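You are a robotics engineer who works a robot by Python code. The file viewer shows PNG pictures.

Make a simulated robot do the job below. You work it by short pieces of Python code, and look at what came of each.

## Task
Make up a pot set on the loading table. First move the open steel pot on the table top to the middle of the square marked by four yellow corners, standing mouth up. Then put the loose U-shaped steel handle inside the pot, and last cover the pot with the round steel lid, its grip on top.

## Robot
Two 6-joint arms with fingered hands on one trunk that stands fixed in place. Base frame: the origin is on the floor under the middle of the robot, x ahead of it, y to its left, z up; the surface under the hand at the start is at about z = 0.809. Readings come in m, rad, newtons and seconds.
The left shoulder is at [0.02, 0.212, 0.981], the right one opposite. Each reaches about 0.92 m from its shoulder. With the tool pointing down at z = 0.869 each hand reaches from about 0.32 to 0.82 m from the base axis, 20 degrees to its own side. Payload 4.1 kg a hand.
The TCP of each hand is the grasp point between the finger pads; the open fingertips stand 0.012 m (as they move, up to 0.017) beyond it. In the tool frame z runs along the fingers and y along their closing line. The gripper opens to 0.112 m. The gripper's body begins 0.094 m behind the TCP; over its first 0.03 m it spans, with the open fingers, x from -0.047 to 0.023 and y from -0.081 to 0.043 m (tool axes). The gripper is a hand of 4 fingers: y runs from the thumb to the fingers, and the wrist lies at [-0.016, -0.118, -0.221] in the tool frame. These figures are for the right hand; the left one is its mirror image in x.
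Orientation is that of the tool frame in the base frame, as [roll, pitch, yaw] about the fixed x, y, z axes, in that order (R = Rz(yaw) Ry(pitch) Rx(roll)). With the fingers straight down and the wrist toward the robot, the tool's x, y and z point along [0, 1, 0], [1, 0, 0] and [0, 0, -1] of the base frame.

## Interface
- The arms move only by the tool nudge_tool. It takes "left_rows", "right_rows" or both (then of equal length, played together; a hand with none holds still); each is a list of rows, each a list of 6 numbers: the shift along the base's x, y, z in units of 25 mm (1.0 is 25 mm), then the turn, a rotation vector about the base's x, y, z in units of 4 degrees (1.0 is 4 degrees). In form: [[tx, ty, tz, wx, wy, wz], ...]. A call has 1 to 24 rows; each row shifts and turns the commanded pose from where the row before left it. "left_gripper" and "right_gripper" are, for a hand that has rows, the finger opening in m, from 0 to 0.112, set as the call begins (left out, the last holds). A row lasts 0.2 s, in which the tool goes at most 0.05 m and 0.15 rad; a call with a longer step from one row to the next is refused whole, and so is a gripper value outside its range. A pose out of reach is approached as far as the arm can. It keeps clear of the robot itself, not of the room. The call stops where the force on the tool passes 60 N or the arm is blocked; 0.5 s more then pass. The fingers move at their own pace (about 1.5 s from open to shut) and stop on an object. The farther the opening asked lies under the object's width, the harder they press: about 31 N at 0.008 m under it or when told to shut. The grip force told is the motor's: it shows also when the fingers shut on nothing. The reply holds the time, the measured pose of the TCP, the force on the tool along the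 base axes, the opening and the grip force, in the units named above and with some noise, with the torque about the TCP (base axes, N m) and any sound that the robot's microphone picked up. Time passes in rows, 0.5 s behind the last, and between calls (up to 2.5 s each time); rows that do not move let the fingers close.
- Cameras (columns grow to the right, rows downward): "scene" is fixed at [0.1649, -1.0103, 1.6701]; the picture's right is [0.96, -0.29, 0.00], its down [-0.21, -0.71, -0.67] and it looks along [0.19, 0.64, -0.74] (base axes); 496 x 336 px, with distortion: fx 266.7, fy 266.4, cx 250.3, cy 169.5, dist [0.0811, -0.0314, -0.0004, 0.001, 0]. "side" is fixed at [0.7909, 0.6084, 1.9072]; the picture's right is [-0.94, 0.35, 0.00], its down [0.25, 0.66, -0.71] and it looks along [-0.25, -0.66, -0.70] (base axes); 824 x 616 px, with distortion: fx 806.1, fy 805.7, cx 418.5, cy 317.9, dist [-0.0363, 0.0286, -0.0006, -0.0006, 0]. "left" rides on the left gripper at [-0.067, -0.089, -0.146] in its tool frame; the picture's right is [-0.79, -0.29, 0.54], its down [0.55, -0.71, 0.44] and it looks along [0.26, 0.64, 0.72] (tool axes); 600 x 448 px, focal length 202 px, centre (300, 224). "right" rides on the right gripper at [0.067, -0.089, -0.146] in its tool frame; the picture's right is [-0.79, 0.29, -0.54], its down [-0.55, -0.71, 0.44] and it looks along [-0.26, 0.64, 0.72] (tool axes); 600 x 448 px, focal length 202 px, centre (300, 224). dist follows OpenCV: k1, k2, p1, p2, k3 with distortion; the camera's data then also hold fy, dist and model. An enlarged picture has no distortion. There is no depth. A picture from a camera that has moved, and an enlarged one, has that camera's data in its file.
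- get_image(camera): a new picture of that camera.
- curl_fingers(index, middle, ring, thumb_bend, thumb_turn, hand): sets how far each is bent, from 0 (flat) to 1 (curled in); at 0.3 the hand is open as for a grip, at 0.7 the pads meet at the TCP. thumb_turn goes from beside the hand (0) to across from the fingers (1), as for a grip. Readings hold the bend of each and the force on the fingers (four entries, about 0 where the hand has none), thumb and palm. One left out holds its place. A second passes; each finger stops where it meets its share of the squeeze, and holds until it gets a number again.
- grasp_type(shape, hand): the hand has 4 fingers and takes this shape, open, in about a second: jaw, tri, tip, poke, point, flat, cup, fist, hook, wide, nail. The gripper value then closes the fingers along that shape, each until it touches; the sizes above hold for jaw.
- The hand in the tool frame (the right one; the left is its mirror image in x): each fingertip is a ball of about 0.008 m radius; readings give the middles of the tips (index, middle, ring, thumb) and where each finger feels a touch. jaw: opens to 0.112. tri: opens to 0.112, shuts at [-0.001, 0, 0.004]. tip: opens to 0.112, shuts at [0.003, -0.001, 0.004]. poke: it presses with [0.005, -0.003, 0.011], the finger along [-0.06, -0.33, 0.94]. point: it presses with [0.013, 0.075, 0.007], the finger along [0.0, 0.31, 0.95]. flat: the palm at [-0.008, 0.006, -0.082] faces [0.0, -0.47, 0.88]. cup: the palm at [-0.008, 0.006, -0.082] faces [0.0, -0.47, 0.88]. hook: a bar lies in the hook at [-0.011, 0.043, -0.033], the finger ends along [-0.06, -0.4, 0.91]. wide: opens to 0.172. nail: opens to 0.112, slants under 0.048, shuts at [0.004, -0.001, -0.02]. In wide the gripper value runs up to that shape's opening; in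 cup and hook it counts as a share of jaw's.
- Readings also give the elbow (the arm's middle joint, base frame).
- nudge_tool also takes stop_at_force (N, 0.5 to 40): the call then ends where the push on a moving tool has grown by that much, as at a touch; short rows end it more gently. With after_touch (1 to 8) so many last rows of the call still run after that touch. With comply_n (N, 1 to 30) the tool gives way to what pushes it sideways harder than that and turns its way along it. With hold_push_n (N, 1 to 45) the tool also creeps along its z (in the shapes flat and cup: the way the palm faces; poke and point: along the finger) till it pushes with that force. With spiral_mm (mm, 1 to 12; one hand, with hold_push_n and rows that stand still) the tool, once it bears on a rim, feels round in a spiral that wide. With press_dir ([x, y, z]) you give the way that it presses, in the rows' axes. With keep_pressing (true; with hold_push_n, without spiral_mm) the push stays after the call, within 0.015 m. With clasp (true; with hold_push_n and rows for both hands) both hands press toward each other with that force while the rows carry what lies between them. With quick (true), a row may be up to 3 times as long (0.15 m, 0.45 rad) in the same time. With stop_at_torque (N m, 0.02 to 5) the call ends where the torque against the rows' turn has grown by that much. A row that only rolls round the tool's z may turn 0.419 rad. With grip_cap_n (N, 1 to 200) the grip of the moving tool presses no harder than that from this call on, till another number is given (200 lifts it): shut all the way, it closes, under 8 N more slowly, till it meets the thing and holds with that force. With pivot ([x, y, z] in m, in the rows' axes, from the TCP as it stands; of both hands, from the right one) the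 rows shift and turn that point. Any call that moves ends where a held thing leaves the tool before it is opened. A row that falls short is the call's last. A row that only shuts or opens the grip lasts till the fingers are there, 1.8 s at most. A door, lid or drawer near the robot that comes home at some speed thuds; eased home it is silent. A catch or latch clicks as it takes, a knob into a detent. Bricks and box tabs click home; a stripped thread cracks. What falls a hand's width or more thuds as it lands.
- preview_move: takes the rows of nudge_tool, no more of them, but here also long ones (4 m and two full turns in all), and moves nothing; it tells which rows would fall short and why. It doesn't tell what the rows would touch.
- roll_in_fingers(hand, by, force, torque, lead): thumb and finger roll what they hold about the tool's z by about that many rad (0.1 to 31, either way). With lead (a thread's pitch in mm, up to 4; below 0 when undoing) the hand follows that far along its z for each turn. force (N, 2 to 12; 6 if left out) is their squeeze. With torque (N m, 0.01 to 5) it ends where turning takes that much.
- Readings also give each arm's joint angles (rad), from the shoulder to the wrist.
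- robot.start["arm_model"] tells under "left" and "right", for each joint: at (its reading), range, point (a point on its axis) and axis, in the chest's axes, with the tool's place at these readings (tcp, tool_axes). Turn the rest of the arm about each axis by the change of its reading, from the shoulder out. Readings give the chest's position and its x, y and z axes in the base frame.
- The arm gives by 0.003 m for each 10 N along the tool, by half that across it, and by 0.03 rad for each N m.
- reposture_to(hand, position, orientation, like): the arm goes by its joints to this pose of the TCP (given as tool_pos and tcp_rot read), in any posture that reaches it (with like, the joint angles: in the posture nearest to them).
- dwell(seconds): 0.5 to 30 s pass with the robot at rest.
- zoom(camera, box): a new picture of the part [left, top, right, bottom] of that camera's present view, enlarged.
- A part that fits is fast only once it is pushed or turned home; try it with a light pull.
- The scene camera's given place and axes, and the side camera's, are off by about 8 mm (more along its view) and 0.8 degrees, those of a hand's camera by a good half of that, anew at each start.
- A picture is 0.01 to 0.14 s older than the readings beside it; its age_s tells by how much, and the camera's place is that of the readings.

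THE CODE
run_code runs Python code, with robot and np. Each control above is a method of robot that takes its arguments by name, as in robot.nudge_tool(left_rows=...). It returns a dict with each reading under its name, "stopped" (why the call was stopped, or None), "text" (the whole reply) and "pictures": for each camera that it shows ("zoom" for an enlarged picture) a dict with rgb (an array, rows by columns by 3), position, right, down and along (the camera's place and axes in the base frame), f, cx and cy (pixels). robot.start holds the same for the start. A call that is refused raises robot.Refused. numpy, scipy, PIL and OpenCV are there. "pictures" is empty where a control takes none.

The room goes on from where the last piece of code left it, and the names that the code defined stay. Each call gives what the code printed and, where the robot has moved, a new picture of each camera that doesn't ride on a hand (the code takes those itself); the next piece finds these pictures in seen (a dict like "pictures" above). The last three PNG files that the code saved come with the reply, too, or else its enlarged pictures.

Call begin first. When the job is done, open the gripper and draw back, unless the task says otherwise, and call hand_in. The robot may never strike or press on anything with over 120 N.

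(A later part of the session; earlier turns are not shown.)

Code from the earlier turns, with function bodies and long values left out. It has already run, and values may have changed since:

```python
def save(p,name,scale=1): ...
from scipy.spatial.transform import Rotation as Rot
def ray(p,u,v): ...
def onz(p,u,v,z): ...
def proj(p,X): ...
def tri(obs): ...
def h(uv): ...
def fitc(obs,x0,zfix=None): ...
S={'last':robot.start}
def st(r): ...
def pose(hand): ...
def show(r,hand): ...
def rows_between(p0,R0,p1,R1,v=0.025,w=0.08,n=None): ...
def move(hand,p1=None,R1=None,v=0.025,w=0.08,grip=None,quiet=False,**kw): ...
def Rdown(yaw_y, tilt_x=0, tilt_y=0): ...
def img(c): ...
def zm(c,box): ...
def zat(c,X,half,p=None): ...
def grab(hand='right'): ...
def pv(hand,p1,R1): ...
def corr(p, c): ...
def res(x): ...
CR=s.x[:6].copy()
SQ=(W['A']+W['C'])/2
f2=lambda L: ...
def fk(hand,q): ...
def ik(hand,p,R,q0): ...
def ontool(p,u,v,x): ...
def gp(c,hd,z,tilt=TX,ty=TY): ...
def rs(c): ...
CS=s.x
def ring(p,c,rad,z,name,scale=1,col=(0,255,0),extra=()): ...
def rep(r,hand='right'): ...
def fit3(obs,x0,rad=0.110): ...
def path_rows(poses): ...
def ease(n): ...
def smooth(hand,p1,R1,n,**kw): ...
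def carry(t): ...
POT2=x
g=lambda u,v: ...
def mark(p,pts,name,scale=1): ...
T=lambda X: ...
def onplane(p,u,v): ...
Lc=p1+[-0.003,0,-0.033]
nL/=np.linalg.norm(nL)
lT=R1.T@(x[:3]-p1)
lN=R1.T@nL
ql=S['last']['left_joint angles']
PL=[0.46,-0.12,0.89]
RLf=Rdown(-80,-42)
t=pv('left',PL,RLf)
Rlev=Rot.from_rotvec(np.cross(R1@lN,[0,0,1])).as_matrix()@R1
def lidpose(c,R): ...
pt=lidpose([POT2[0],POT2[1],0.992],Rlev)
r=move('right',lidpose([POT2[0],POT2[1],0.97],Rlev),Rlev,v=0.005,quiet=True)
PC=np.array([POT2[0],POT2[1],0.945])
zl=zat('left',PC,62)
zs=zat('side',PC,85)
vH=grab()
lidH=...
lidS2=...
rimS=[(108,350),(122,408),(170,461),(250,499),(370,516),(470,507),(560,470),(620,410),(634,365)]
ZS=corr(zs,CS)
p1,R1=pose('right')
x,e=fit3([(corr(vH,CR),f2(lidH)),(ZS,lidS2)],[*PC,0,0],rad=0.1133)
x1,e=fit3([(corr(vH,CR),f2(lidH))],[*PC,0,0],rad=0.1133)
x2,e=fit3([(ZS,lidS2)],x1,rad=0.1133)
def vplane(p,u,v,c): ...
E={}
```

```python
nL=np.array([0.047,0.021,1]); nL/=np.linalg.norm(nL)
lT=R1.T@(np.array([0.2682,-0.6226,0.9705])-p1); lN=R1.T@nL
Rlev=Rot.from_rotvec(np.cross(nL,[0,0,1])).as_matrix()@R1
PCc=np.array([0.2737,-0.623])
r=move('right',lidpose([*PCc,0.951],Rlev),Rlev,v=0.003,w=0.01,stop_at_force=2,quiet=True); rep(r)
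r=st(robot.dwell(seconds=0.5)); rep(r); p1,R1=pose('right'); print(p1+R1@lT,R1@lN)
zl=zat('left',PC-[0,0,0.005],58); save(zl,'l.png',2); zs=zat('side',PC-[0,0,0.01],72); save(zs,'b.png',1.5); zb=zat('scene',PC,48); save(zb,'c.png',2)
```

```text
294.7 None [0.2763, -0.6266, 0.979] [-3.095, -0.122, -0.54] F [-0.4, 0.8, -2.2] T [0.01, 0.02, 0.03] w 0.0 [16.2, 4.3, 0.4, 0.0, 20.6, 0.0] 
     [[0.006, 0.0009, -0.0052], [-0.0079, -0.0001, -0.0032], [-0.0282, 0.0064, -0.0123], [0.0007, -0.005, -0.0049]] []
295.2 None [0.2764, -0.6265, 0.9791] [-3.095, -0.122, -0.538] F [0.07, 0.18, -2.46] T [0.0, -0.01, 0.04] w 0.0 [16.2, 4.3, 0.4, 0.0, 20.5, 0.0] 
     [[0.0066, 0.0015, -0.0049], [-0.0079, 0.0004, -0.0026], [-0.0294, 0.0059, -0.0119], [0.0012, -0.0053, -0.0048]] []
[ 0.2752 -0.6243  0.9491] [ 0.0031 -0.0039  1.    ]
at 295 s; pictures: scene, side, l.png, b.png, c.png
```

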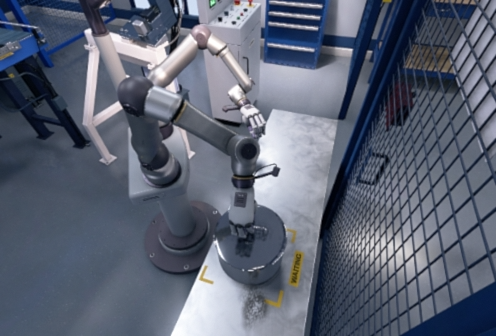

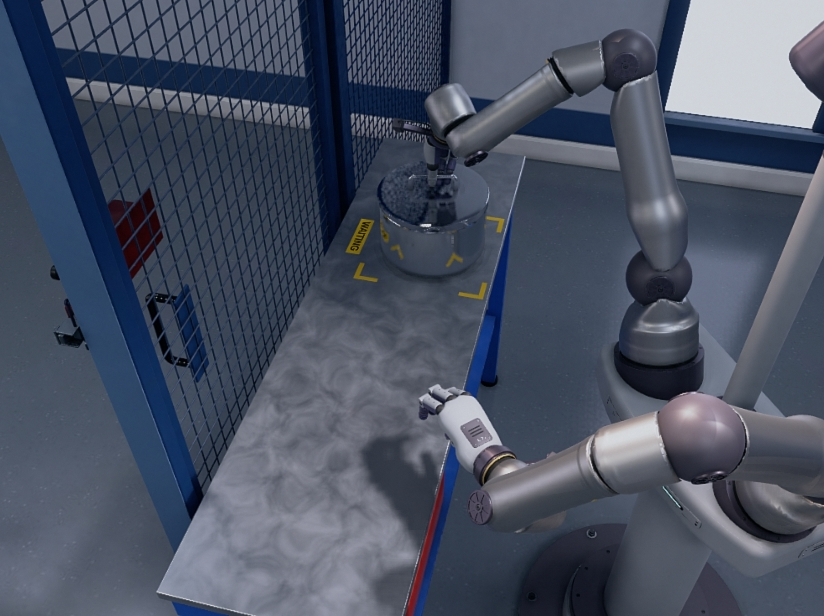

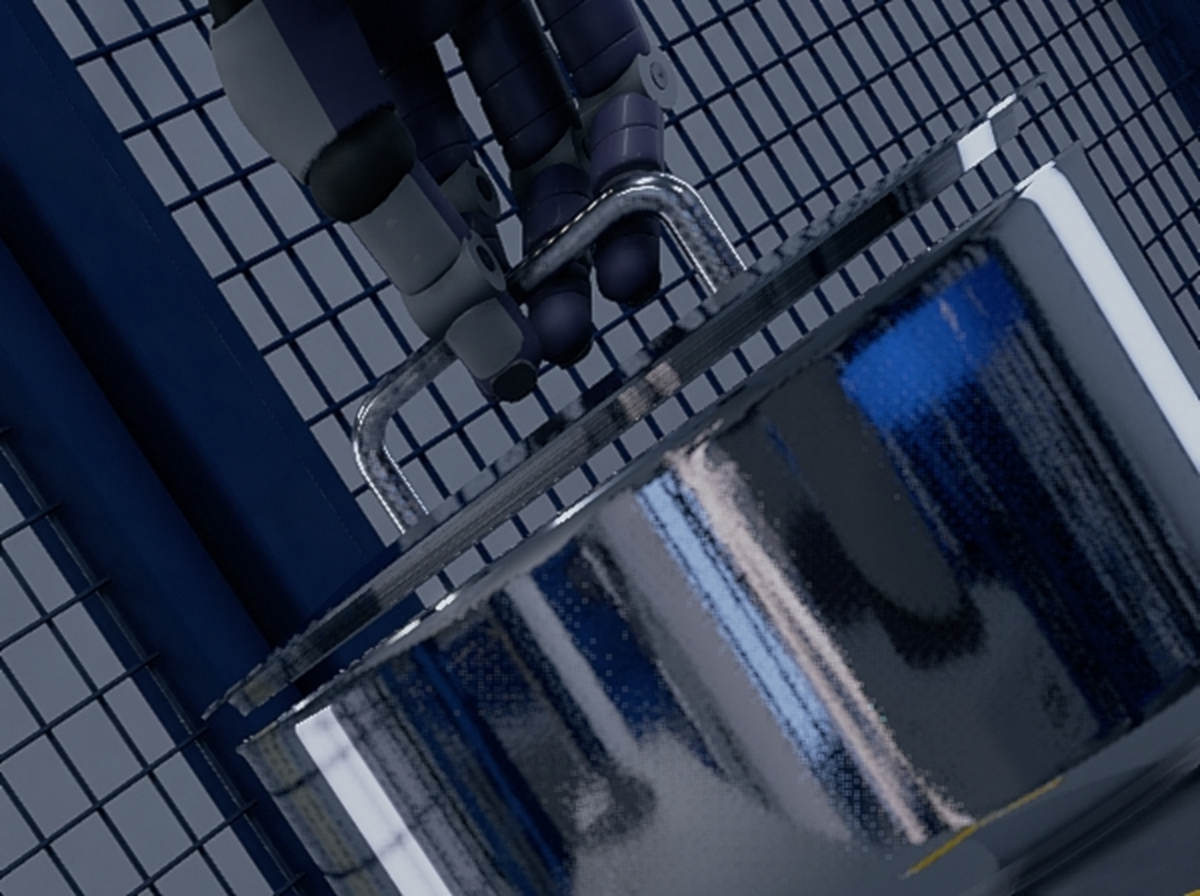

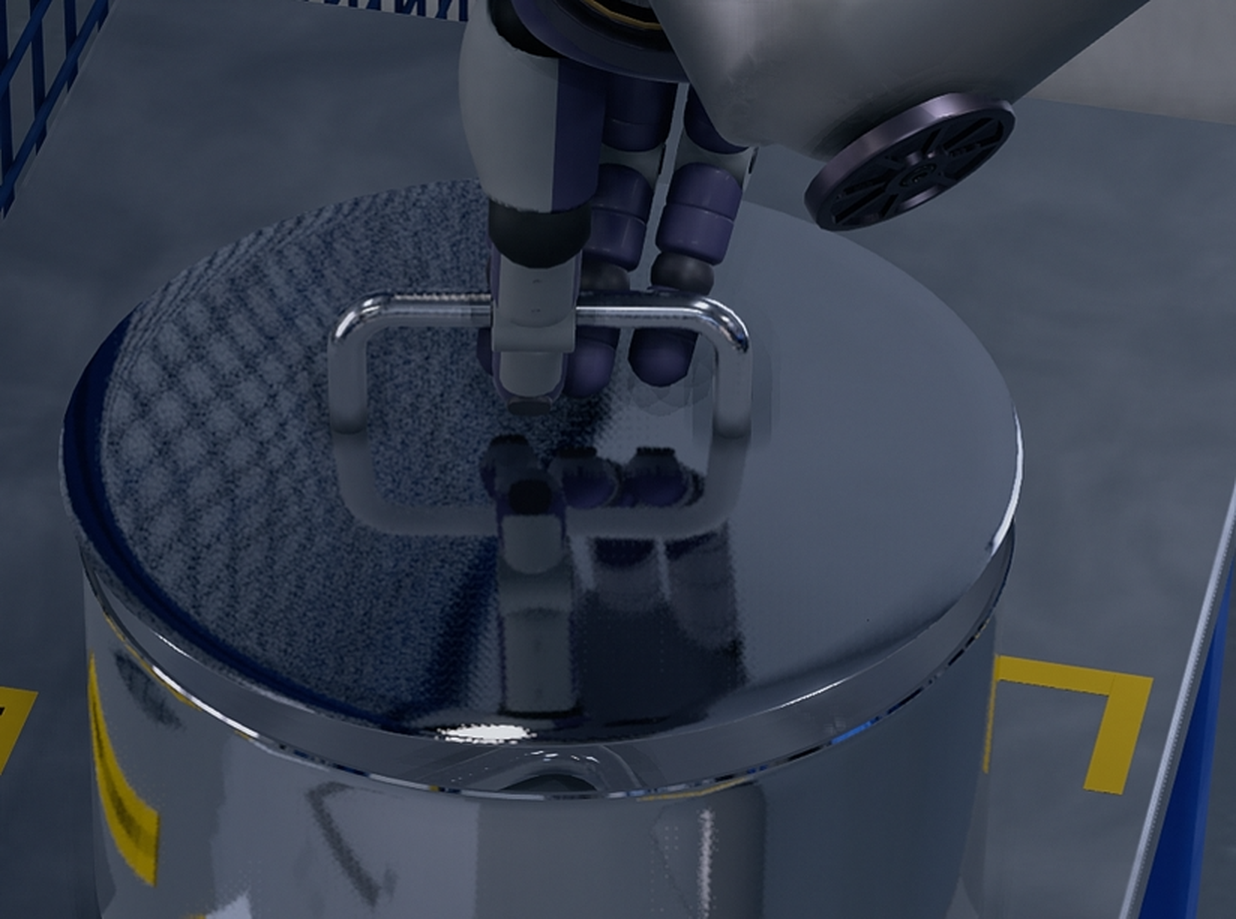

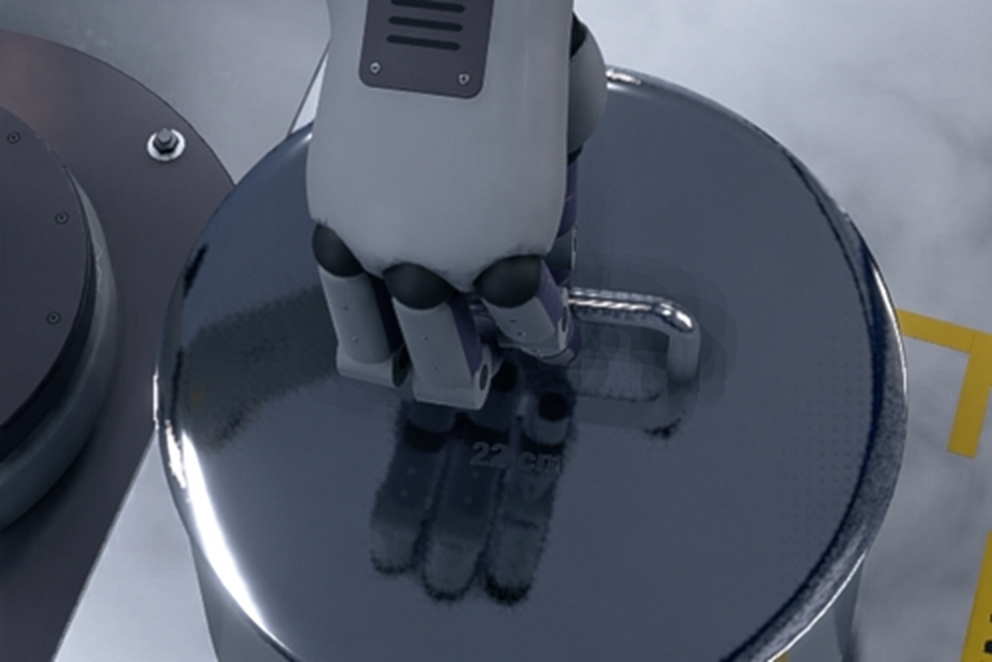

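```python
for n,uv in [('lidL',(202,718)),('lidR',(1046,73)),('potL',(237,748)),('potR',(1081,141)),('skL',(246,715)),('skR',(1020,131))]:
    E[n]=vplane(zl,*f2([uv])[0],PC); print(n,E[n])
dl=(E['lidL']+E['lidR'])/2-(E['potL']+E['potR'])/2
print(dl, np.degrees((E['lidL']-E['lidR'])[1]/0.2266),np.degrees((E['potL']-E['potR'])[1]/0.222))
ZS=corr(zs,CS); G=lambda L:[g(*a) for a in L]
lidS3=G([(470,180),(330,203),(200,260),(105,340),(60,450),(85,548),(170,645),(290,710),(420,738),(560,744),(700,724),(850,676),(965,590),(1022,460),(990,355),(900,270),(780,208)])
rimS3=G([(84,560),(120,630),(200,706),(320,766),(450,791),(560,797),(700,783),(850,733),(960,650),(1013,545)])
xp,e=fitc([(ZS,rimS3)],POT2,0.9358); print('pot',xp,e)
xl,e=fitc([(ZS,lidS3)],POT2,0.9358+dl[1]); print('lid level',xl,e)
vH=img('right'); save(vH,'r.png',2)
xl2,e=fit3([(ZS,lidS3)],[*xl[:2],0.95,0,0],rad=0.1135); print(xl2,np.degrees(xl2[3:]),e)
```

```text
lidL [0.1178 0.948 ]
lidR [-0.1113  0.9508]
potL [0.1144 0.935 ]
potR [-0.1105  0.9334]
skL [0.1075 0.9411]
skR [-0.1022  0.9436]
[0.0012 0.0152] -0.7054537636507345 0.4137493107261958
pot [ 0.274  -0.6232  0.1105  0.9358] 0.0006123724874679106
lid level [ 0.2734 -0.627   0.114   0.9358] 0.0017197121891905356
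[ 0.2715 -0.6322  0.9472  0.0275  0.0012] [1.5776 0.071 ] 0.0004482573729338115
at 295 s; pictures: r.png
```

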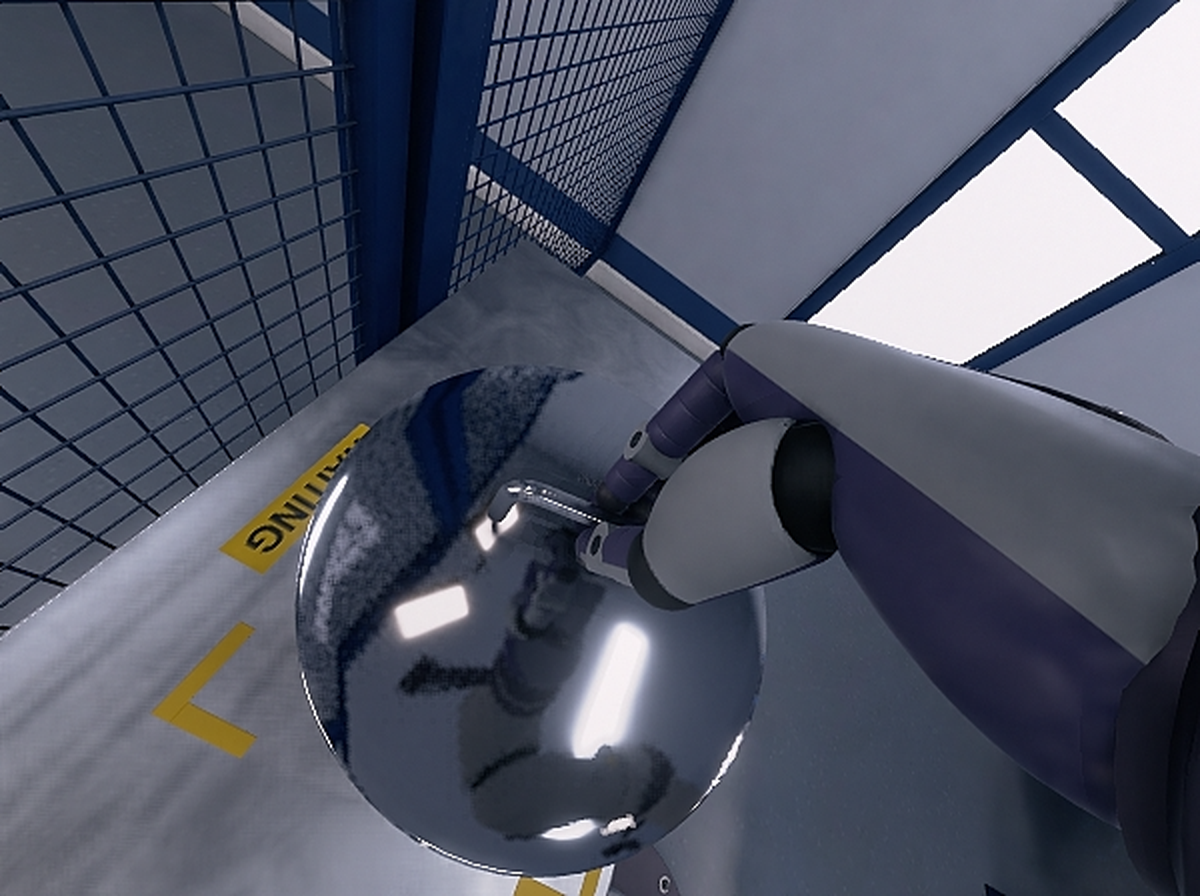

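```python
w=Rot.from_rotvec([0,-np.radians(1.1),0]).as_rotvec()
r=st(robot.nudge_tool(right_rows=[[-0.0013/0.025/2,0.0026/0.025/2,0,0,-1.1/4/2,0]]*2+[[0]*6]*2)); rep(r)
r=st(robot.nudge_tool(right_rows=[[0,0,-0.04,0,0,0]]*20,stop_at_force=3)); rep(r)
r=st(robot.dwell(seconds=0.5)); rep(r); p1,R1=pose('right'); print(p1+R1@lT,R1@lN)
zl=zat('left',PC-[0,0,0.005],58); save(zl,'l.png',2); zs=zat('side',PC-[0,0,0.01],72); save(zs,'b.png',1.5)
```

```text
296.2 None [0.2745, -0.6222, 0.9813] [-3.092, -0.139, -0.539] F [0.57, -0.35, -2.48] T [0.01, 0.07, -0.01] w 0.0 [16.2, 4.3, 0.3, 0.0, 20.5, 0.0] 
     [[0.0063, 0.0006, -0.0045], [-0.0077, 0.0001, -0.0033], [-0.0288, 0.0058, -0.0116], [0.0009, -0.0045, -0.0051]] []
300.3 stopped in row 18 (right hand): the force on the tool changed by as much as was asked; the commanded pose now lies on the row's line, as far along as the tool got [0.2739, -0.6233, 0.9656] [-3.09, -0.14, -0.542] F [0.0, -0.3, -2.5] T [-0.02, 0.0, 0.01] w 0.0 [15.9, 0.1, 0.7, 0.0, 20.3, 0.0] 
     [[0.0047, -0.0004, -0.0045], None, [-0.0288, 0.0053, -0.0127], [0.001, -0.0041, -0.0037]] []
300.8 None [0.2743, -0.6228, 0.9651] [-3.092, -0.14, -0.541] F [-0.05, 0.28, -2.56] T [-0.03, -0.02, -0.02] w 0.0 [15.9, 0.0, 0.7, 0.0, 20.4, 0.0] 
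     [[0.0046, 0.0004, -0.0046], None, [-0.0283, 0.0059, -0.0132], [0.0009, -0.0039, -0.0042]] []
[ 0.2736 -0.6208  0.935 ] [-0.0138  0.0028  0.9999]
at 301 s; pictures: scene, side, l.png, b.png
```

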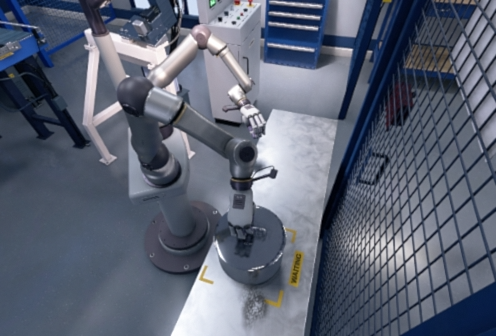

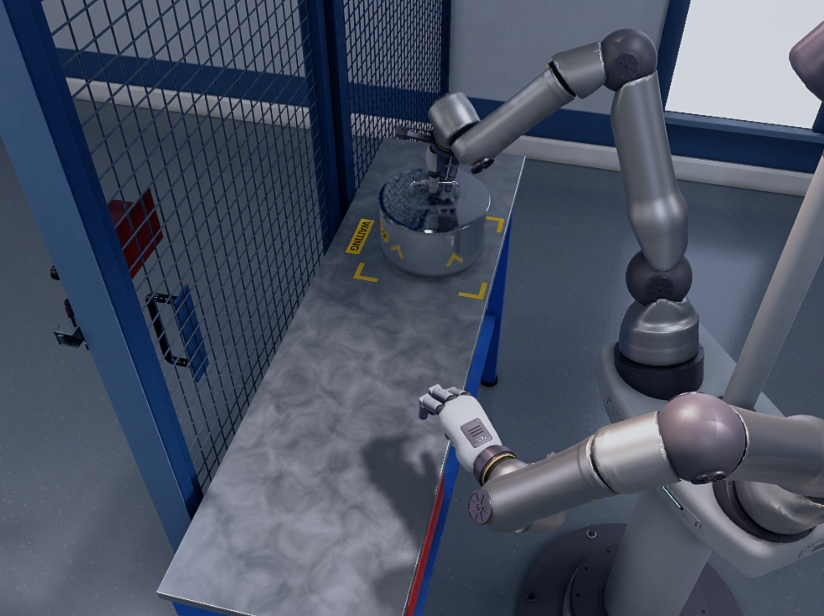

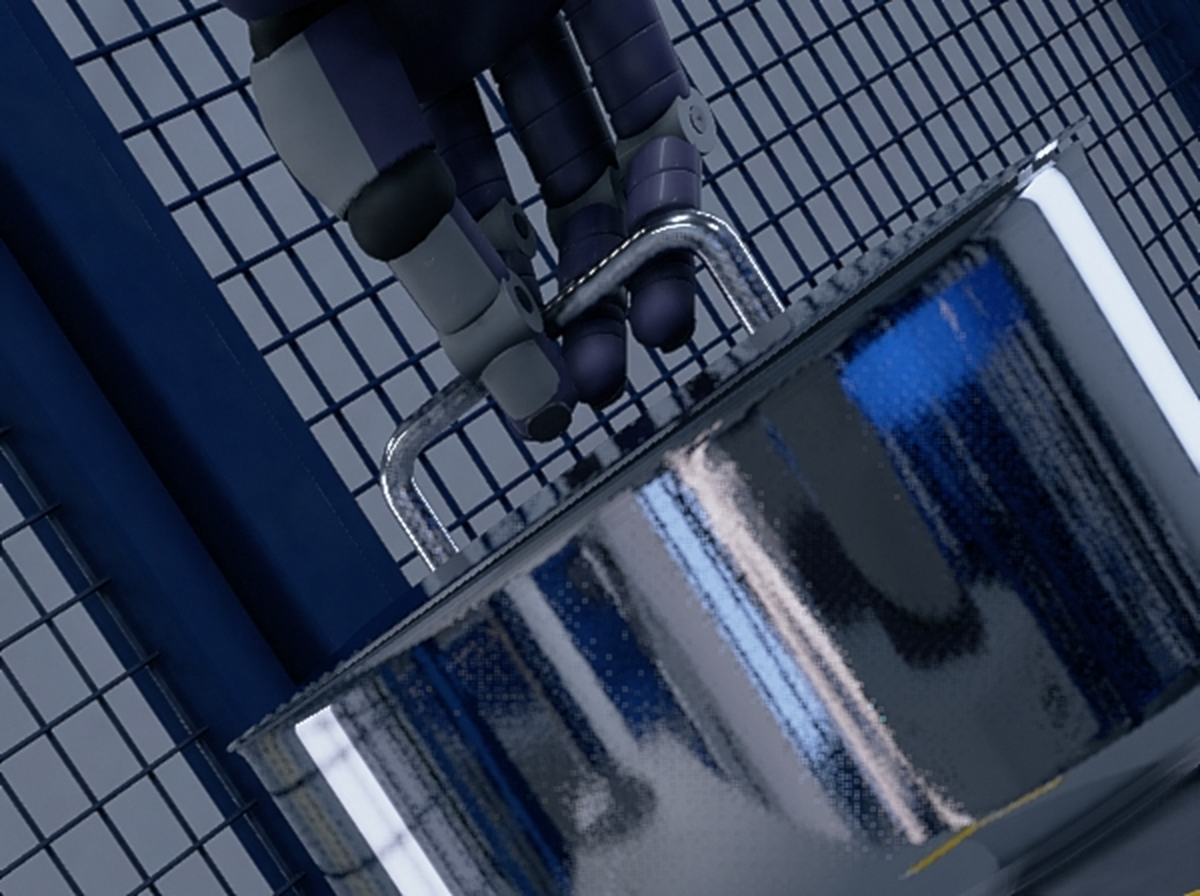

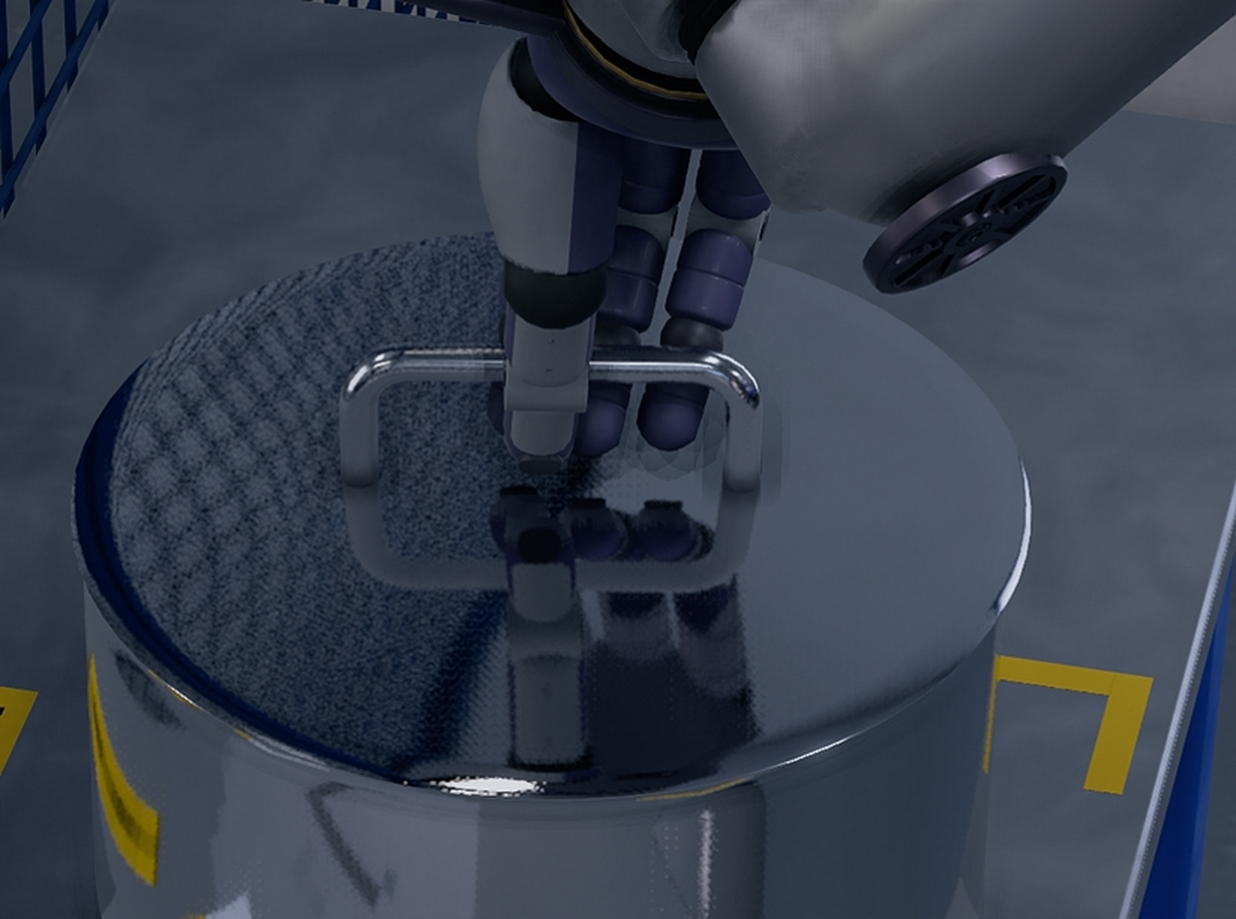

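```python
for i in range(7):
    r=st(robot.nudge_tool(right_rows=[[0,0,-0.04,0,0,0]]+[[0]*6]*3)); rep(r)
    if r['right_mean force'][2]>2: break
zl=zat('left',PC-[0,0,0.005],58); save(zl,'l.png',2)
```

```text
301.7 None [0.2757, -0.6231, 0.9645] [-3.092, -0.14, -0.541] F [0.44, -0.26, -1.04] T [-0.02, -0.03, -0.03] w 0.0 [16.1, 0.1, 0.9, 0.0, 20.1, 0.1] 
     [[0.0045, 0.0003, -0.0038], None, [-0.029, 0.0061, -0.0132], [0.0008, -0.0033, -0.0027]] []
302.6 None [0.2741, -0.6245, 0.9647] [-3.092, -0.14, -0.541] F [0.53, 0.33, -0.19] T [0.0, -0.01, 0.01] w 0.0 [15.9, 0.0, 0.7, 0.0, 20.1, 0.0] 
     [[0.0048, 0.0, -0.0032], None, [-0.0288, 0.006, -0.0137], [0.0005, -0.0039, -0.0036]] []
303.6 None [0.275, -0.6229, 0.9628] [-3.09, -0.141, -0.54] F [0.04, -0.23, 1.47] T [0.01, -0.01, -0.02] w 0.0 [3.3, 0.0, 0.7, 0.0, 20.2, 0.0] 
     [[0.0061, 0.0026, -0.0116], None, [-0.029, 0.005, -0.0156], [0.0013, -0.0035, -0.002]] []
304.5 None [0.2751, -0.6229, 0.9625] [-3.093, -0.14, -0.54] F [0.76, -0.11, 2.49] T [0.0, 0.02, -0.01] w 0.0 [5.3, 0.1, 0.9, 0.1, 21.8, 0.0] 
     [[0.006, 0.0021, -0.0124], None, [-0.0309, 0.007, -0.017], [-0.0003, -0.0046, -0.0032]] []
at 305 s; pictures: scene, side, l.png
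```

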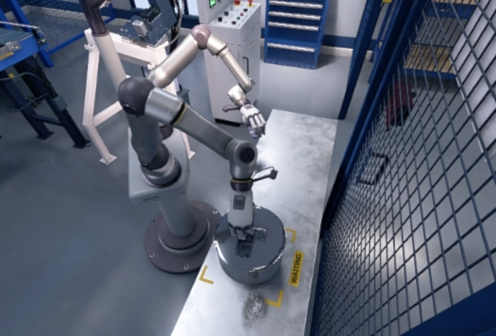

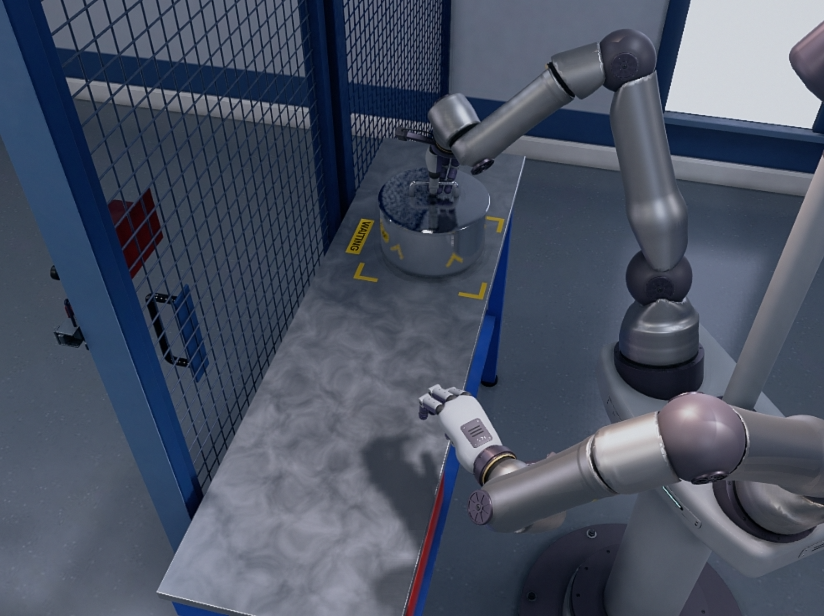

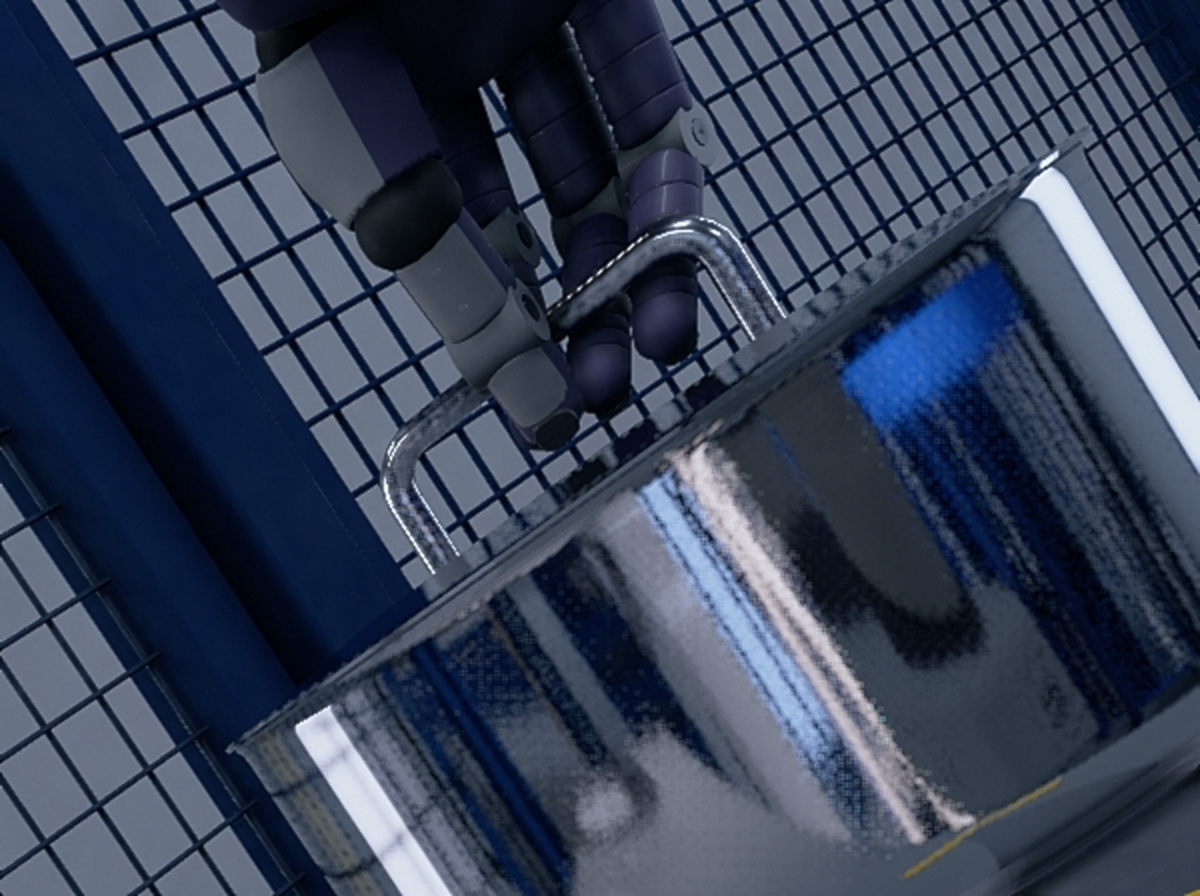

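```python
r=st(robot.nudge_tool(right_rows=[[0]*6]*7,right_gripper=0.045)); rep(r)
r=move('right',pose('right')[0]+[0,0,0.045],v=0.005,stop_at_force=2,quiet=True); rep(r)
if not r['stopped']:
    r=move('right',pose('right')[0]+[0,0,0.07],v=0.015,quiet=True); rep(r)
r=st(robot.dwell(seconds=1))
zl=zat('left',PC-[0,0,0.005],58); save(zl,'l.png',2); zs=zat('side',PC-[0,0,0.04],100); save(zs,'b.png',1.5); vH=grab(); ring(corr(vH,CR),SQ,0.1135,0.937,'r.png',2)
```

```text
307.7 None [0.275, -0.6228, 0.9628] [-3.093, -0.14, -0.54] F [-0.06, 0.06, 0.01] T [-0.06, 0.0, -0.02] w 0.0439 [0.0, 0.1, 0.1, 0.1, 0.0, 0.1] 
     None []
310.2 None [0.2748, -0.6244, 1.0058] [-3.091, -0.141, -0.539] F [0.5, -0.2, -0.2] T [0.02, 0.01, 0.0] w 0.0439 [0.0, 0.0, 0.0, 0.0, 0.0, 0.0] 
     None []
311.7 None [0.2747, -0.6231, 1.0766] [-3.092, -0.138, -0.54] F [-0.8, -0.2, -1.0] T [0.02, -0.01, 0.02] w 0.0439 [0.0, 0.0, 0.1, 0.0, 0.0, 0.0] 
     None []
at 313 s; pictures: scene, side, l.png, b.png, r.png
```

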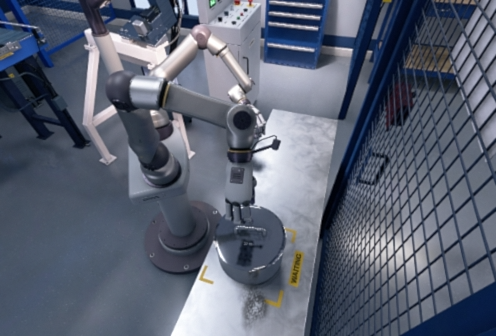

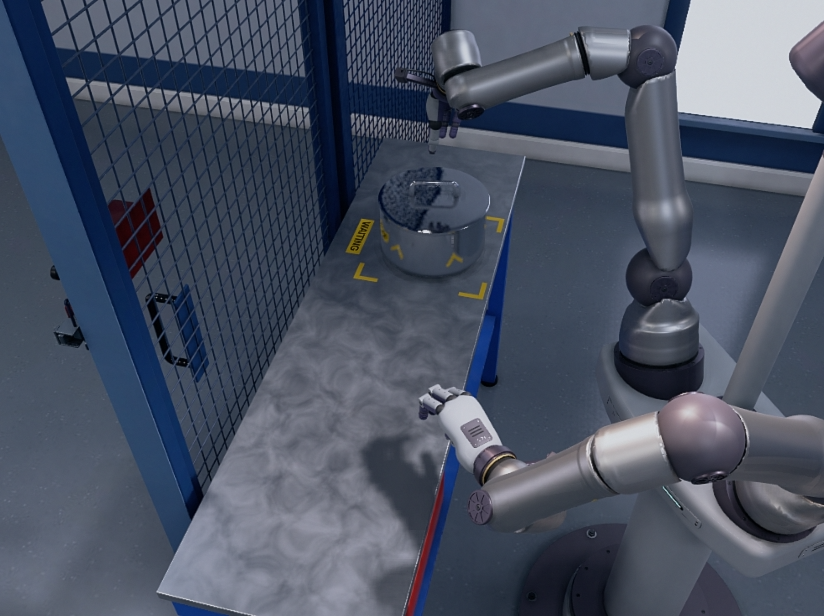

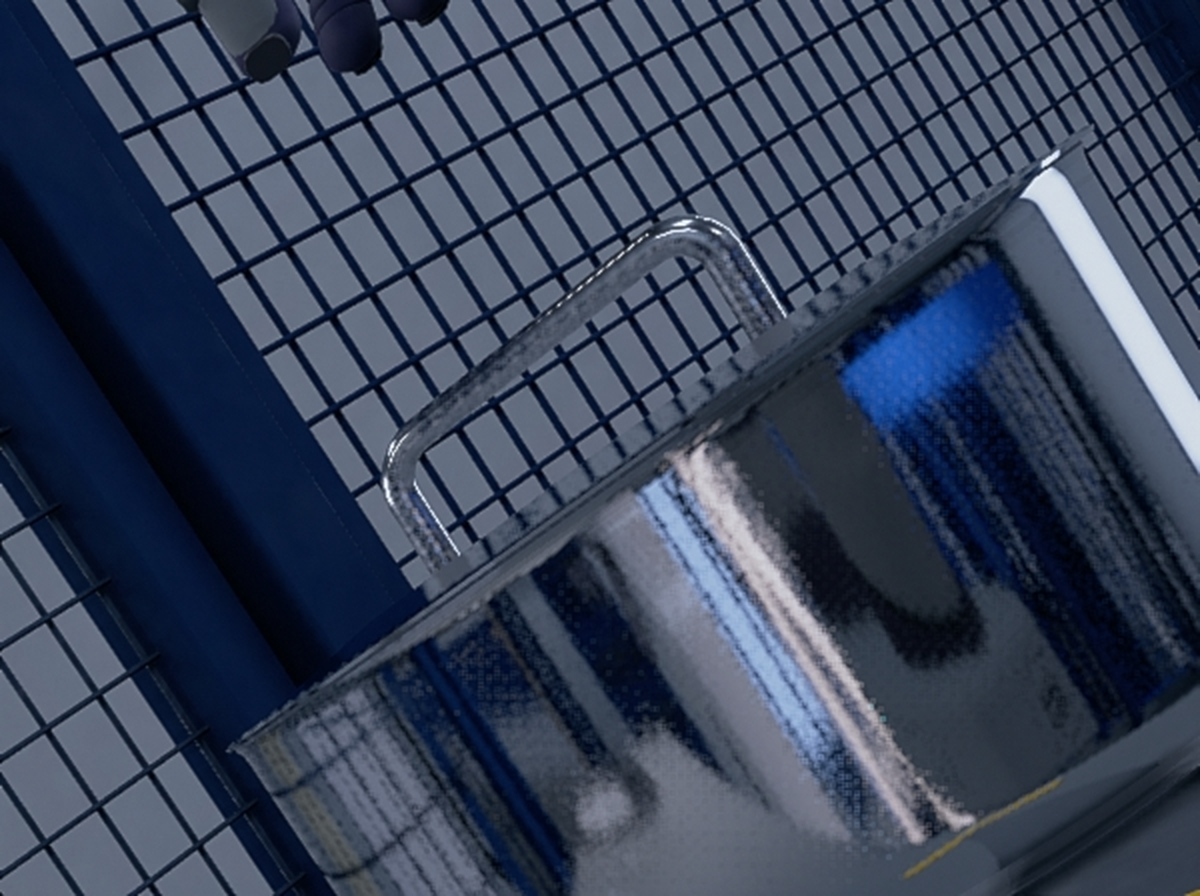

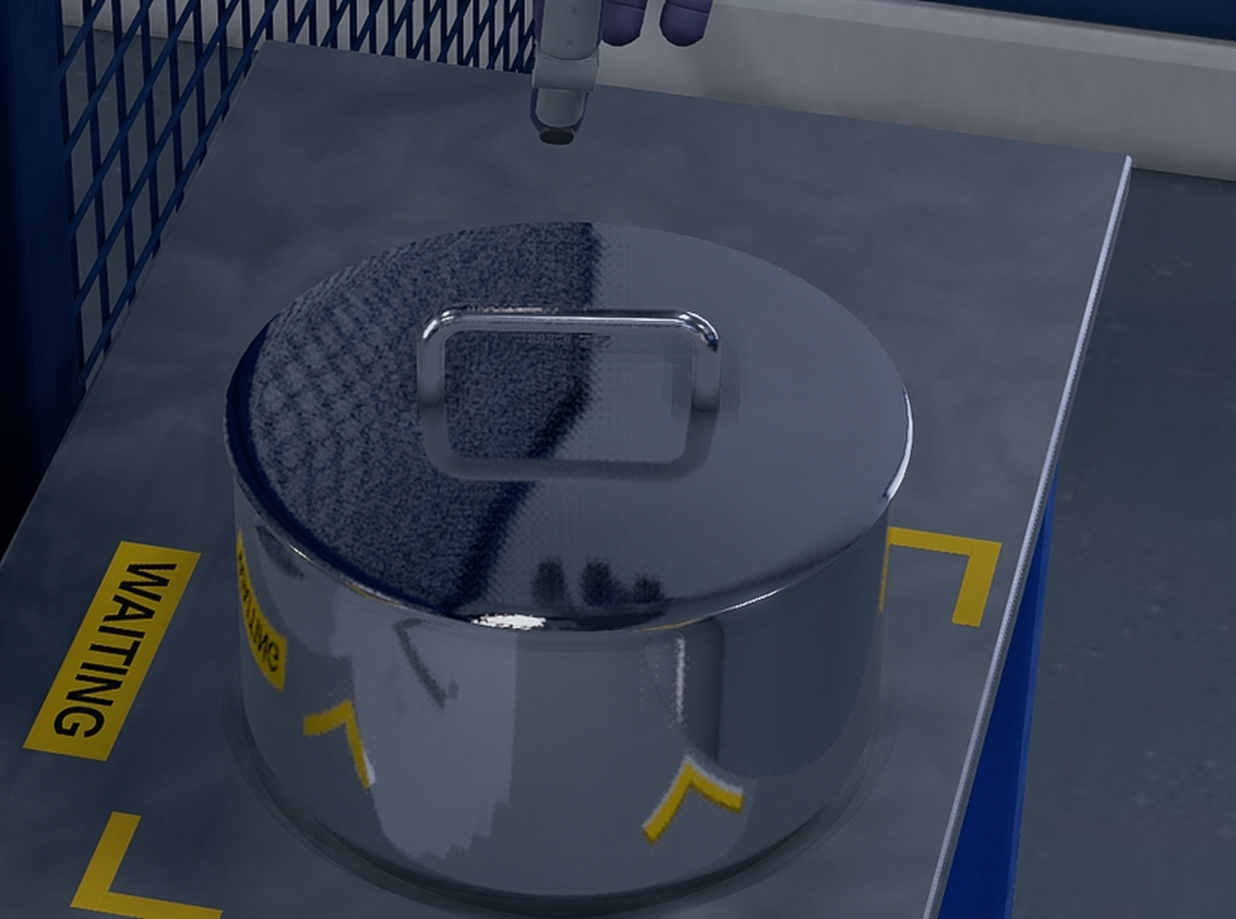

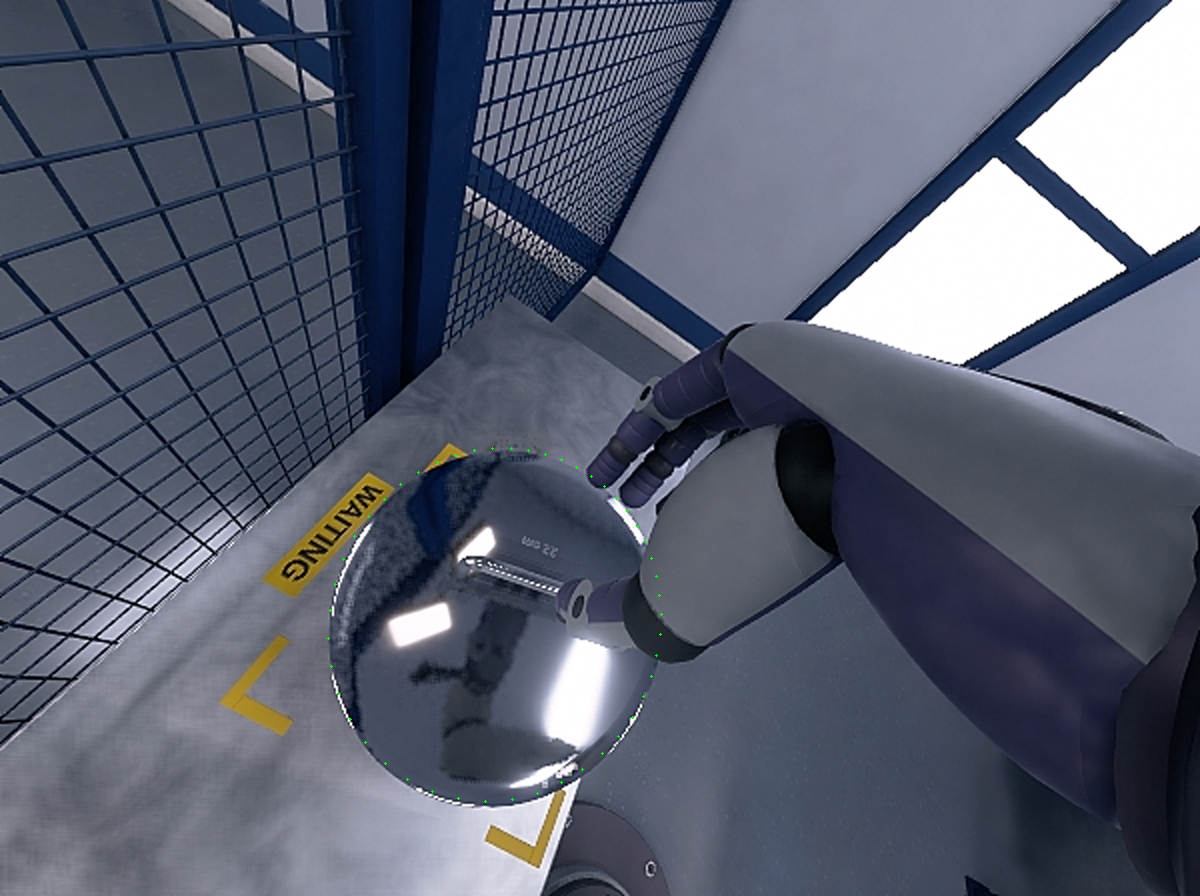

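```python
for n,uv in [('lidL',(227,749)),('lidR',(1092,126)),('potL',(237,748)),('potR',(1081,141))]: print(n,vplane(zl,*f2([uv])[0],PC))
r=move('right',[0.27,-0.60,1.17],Rdown(-110,0),v=0.02,grip=0.112,quiet=True)
PL=[0.45,-0.33,0.895]; RLf=Rdown(-85,-42)
t=pv('left',PL,RLf); print(t)
if t.startswith('every'):
    r=move('left',PL,RLf,v=0.015); 
    p=img('left'); save(p,'c.png',2); o=np.array(p['position']); print(o)
    m=np.r_[(PC-o)[:2],0]; m/=np.linalg.norm(m); s_=np.array([-m[1],m[0],0])
    zL=zat('left',np.r_[PC[:2],0.936]+0.1*s_-0.02*m,50,p); zR=zat('left',np.r_[PC[:2],0.936]-0.1*s_-0.02*m,50,p); save(zL,'a.png',2); save(zR,'b.png',2)
```

```text
lidL [0.1167 0.9365]
lidR [-0.1135  0.9347]
potL [0.1143 0.9351]
potR [-0.1106  0.9334]
every row is in reach
left fingertips at the last pose, as now bent (base frame): [[0.442, -0.35, 0.908], [0.461, -0.349, 0.909], [0.48, -0.345, 0.912], [0.447, -0.315, 0.878]]
t 318.1 stopped None
   tool_pos [0.4499, -0.3296, 0.8931];   tcp_rot [2.413, 0.003, 0.084];   wrist_force [0.5, 0.1, 0.7];   torque [0.0, 0.0, -0.02];   grip_width 0.0301;   finger_force 0.0;   bend [0.6, 0.59, 0.59, 0.59, 1.0];   finger forces [0.1, 0.0, 0.0, 0.1, 0.0, 0.1];
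[ 0.3714 -0.1735  0.9451]
at 318 s; pictures: scene, side, c.png, a.png, b.png
```

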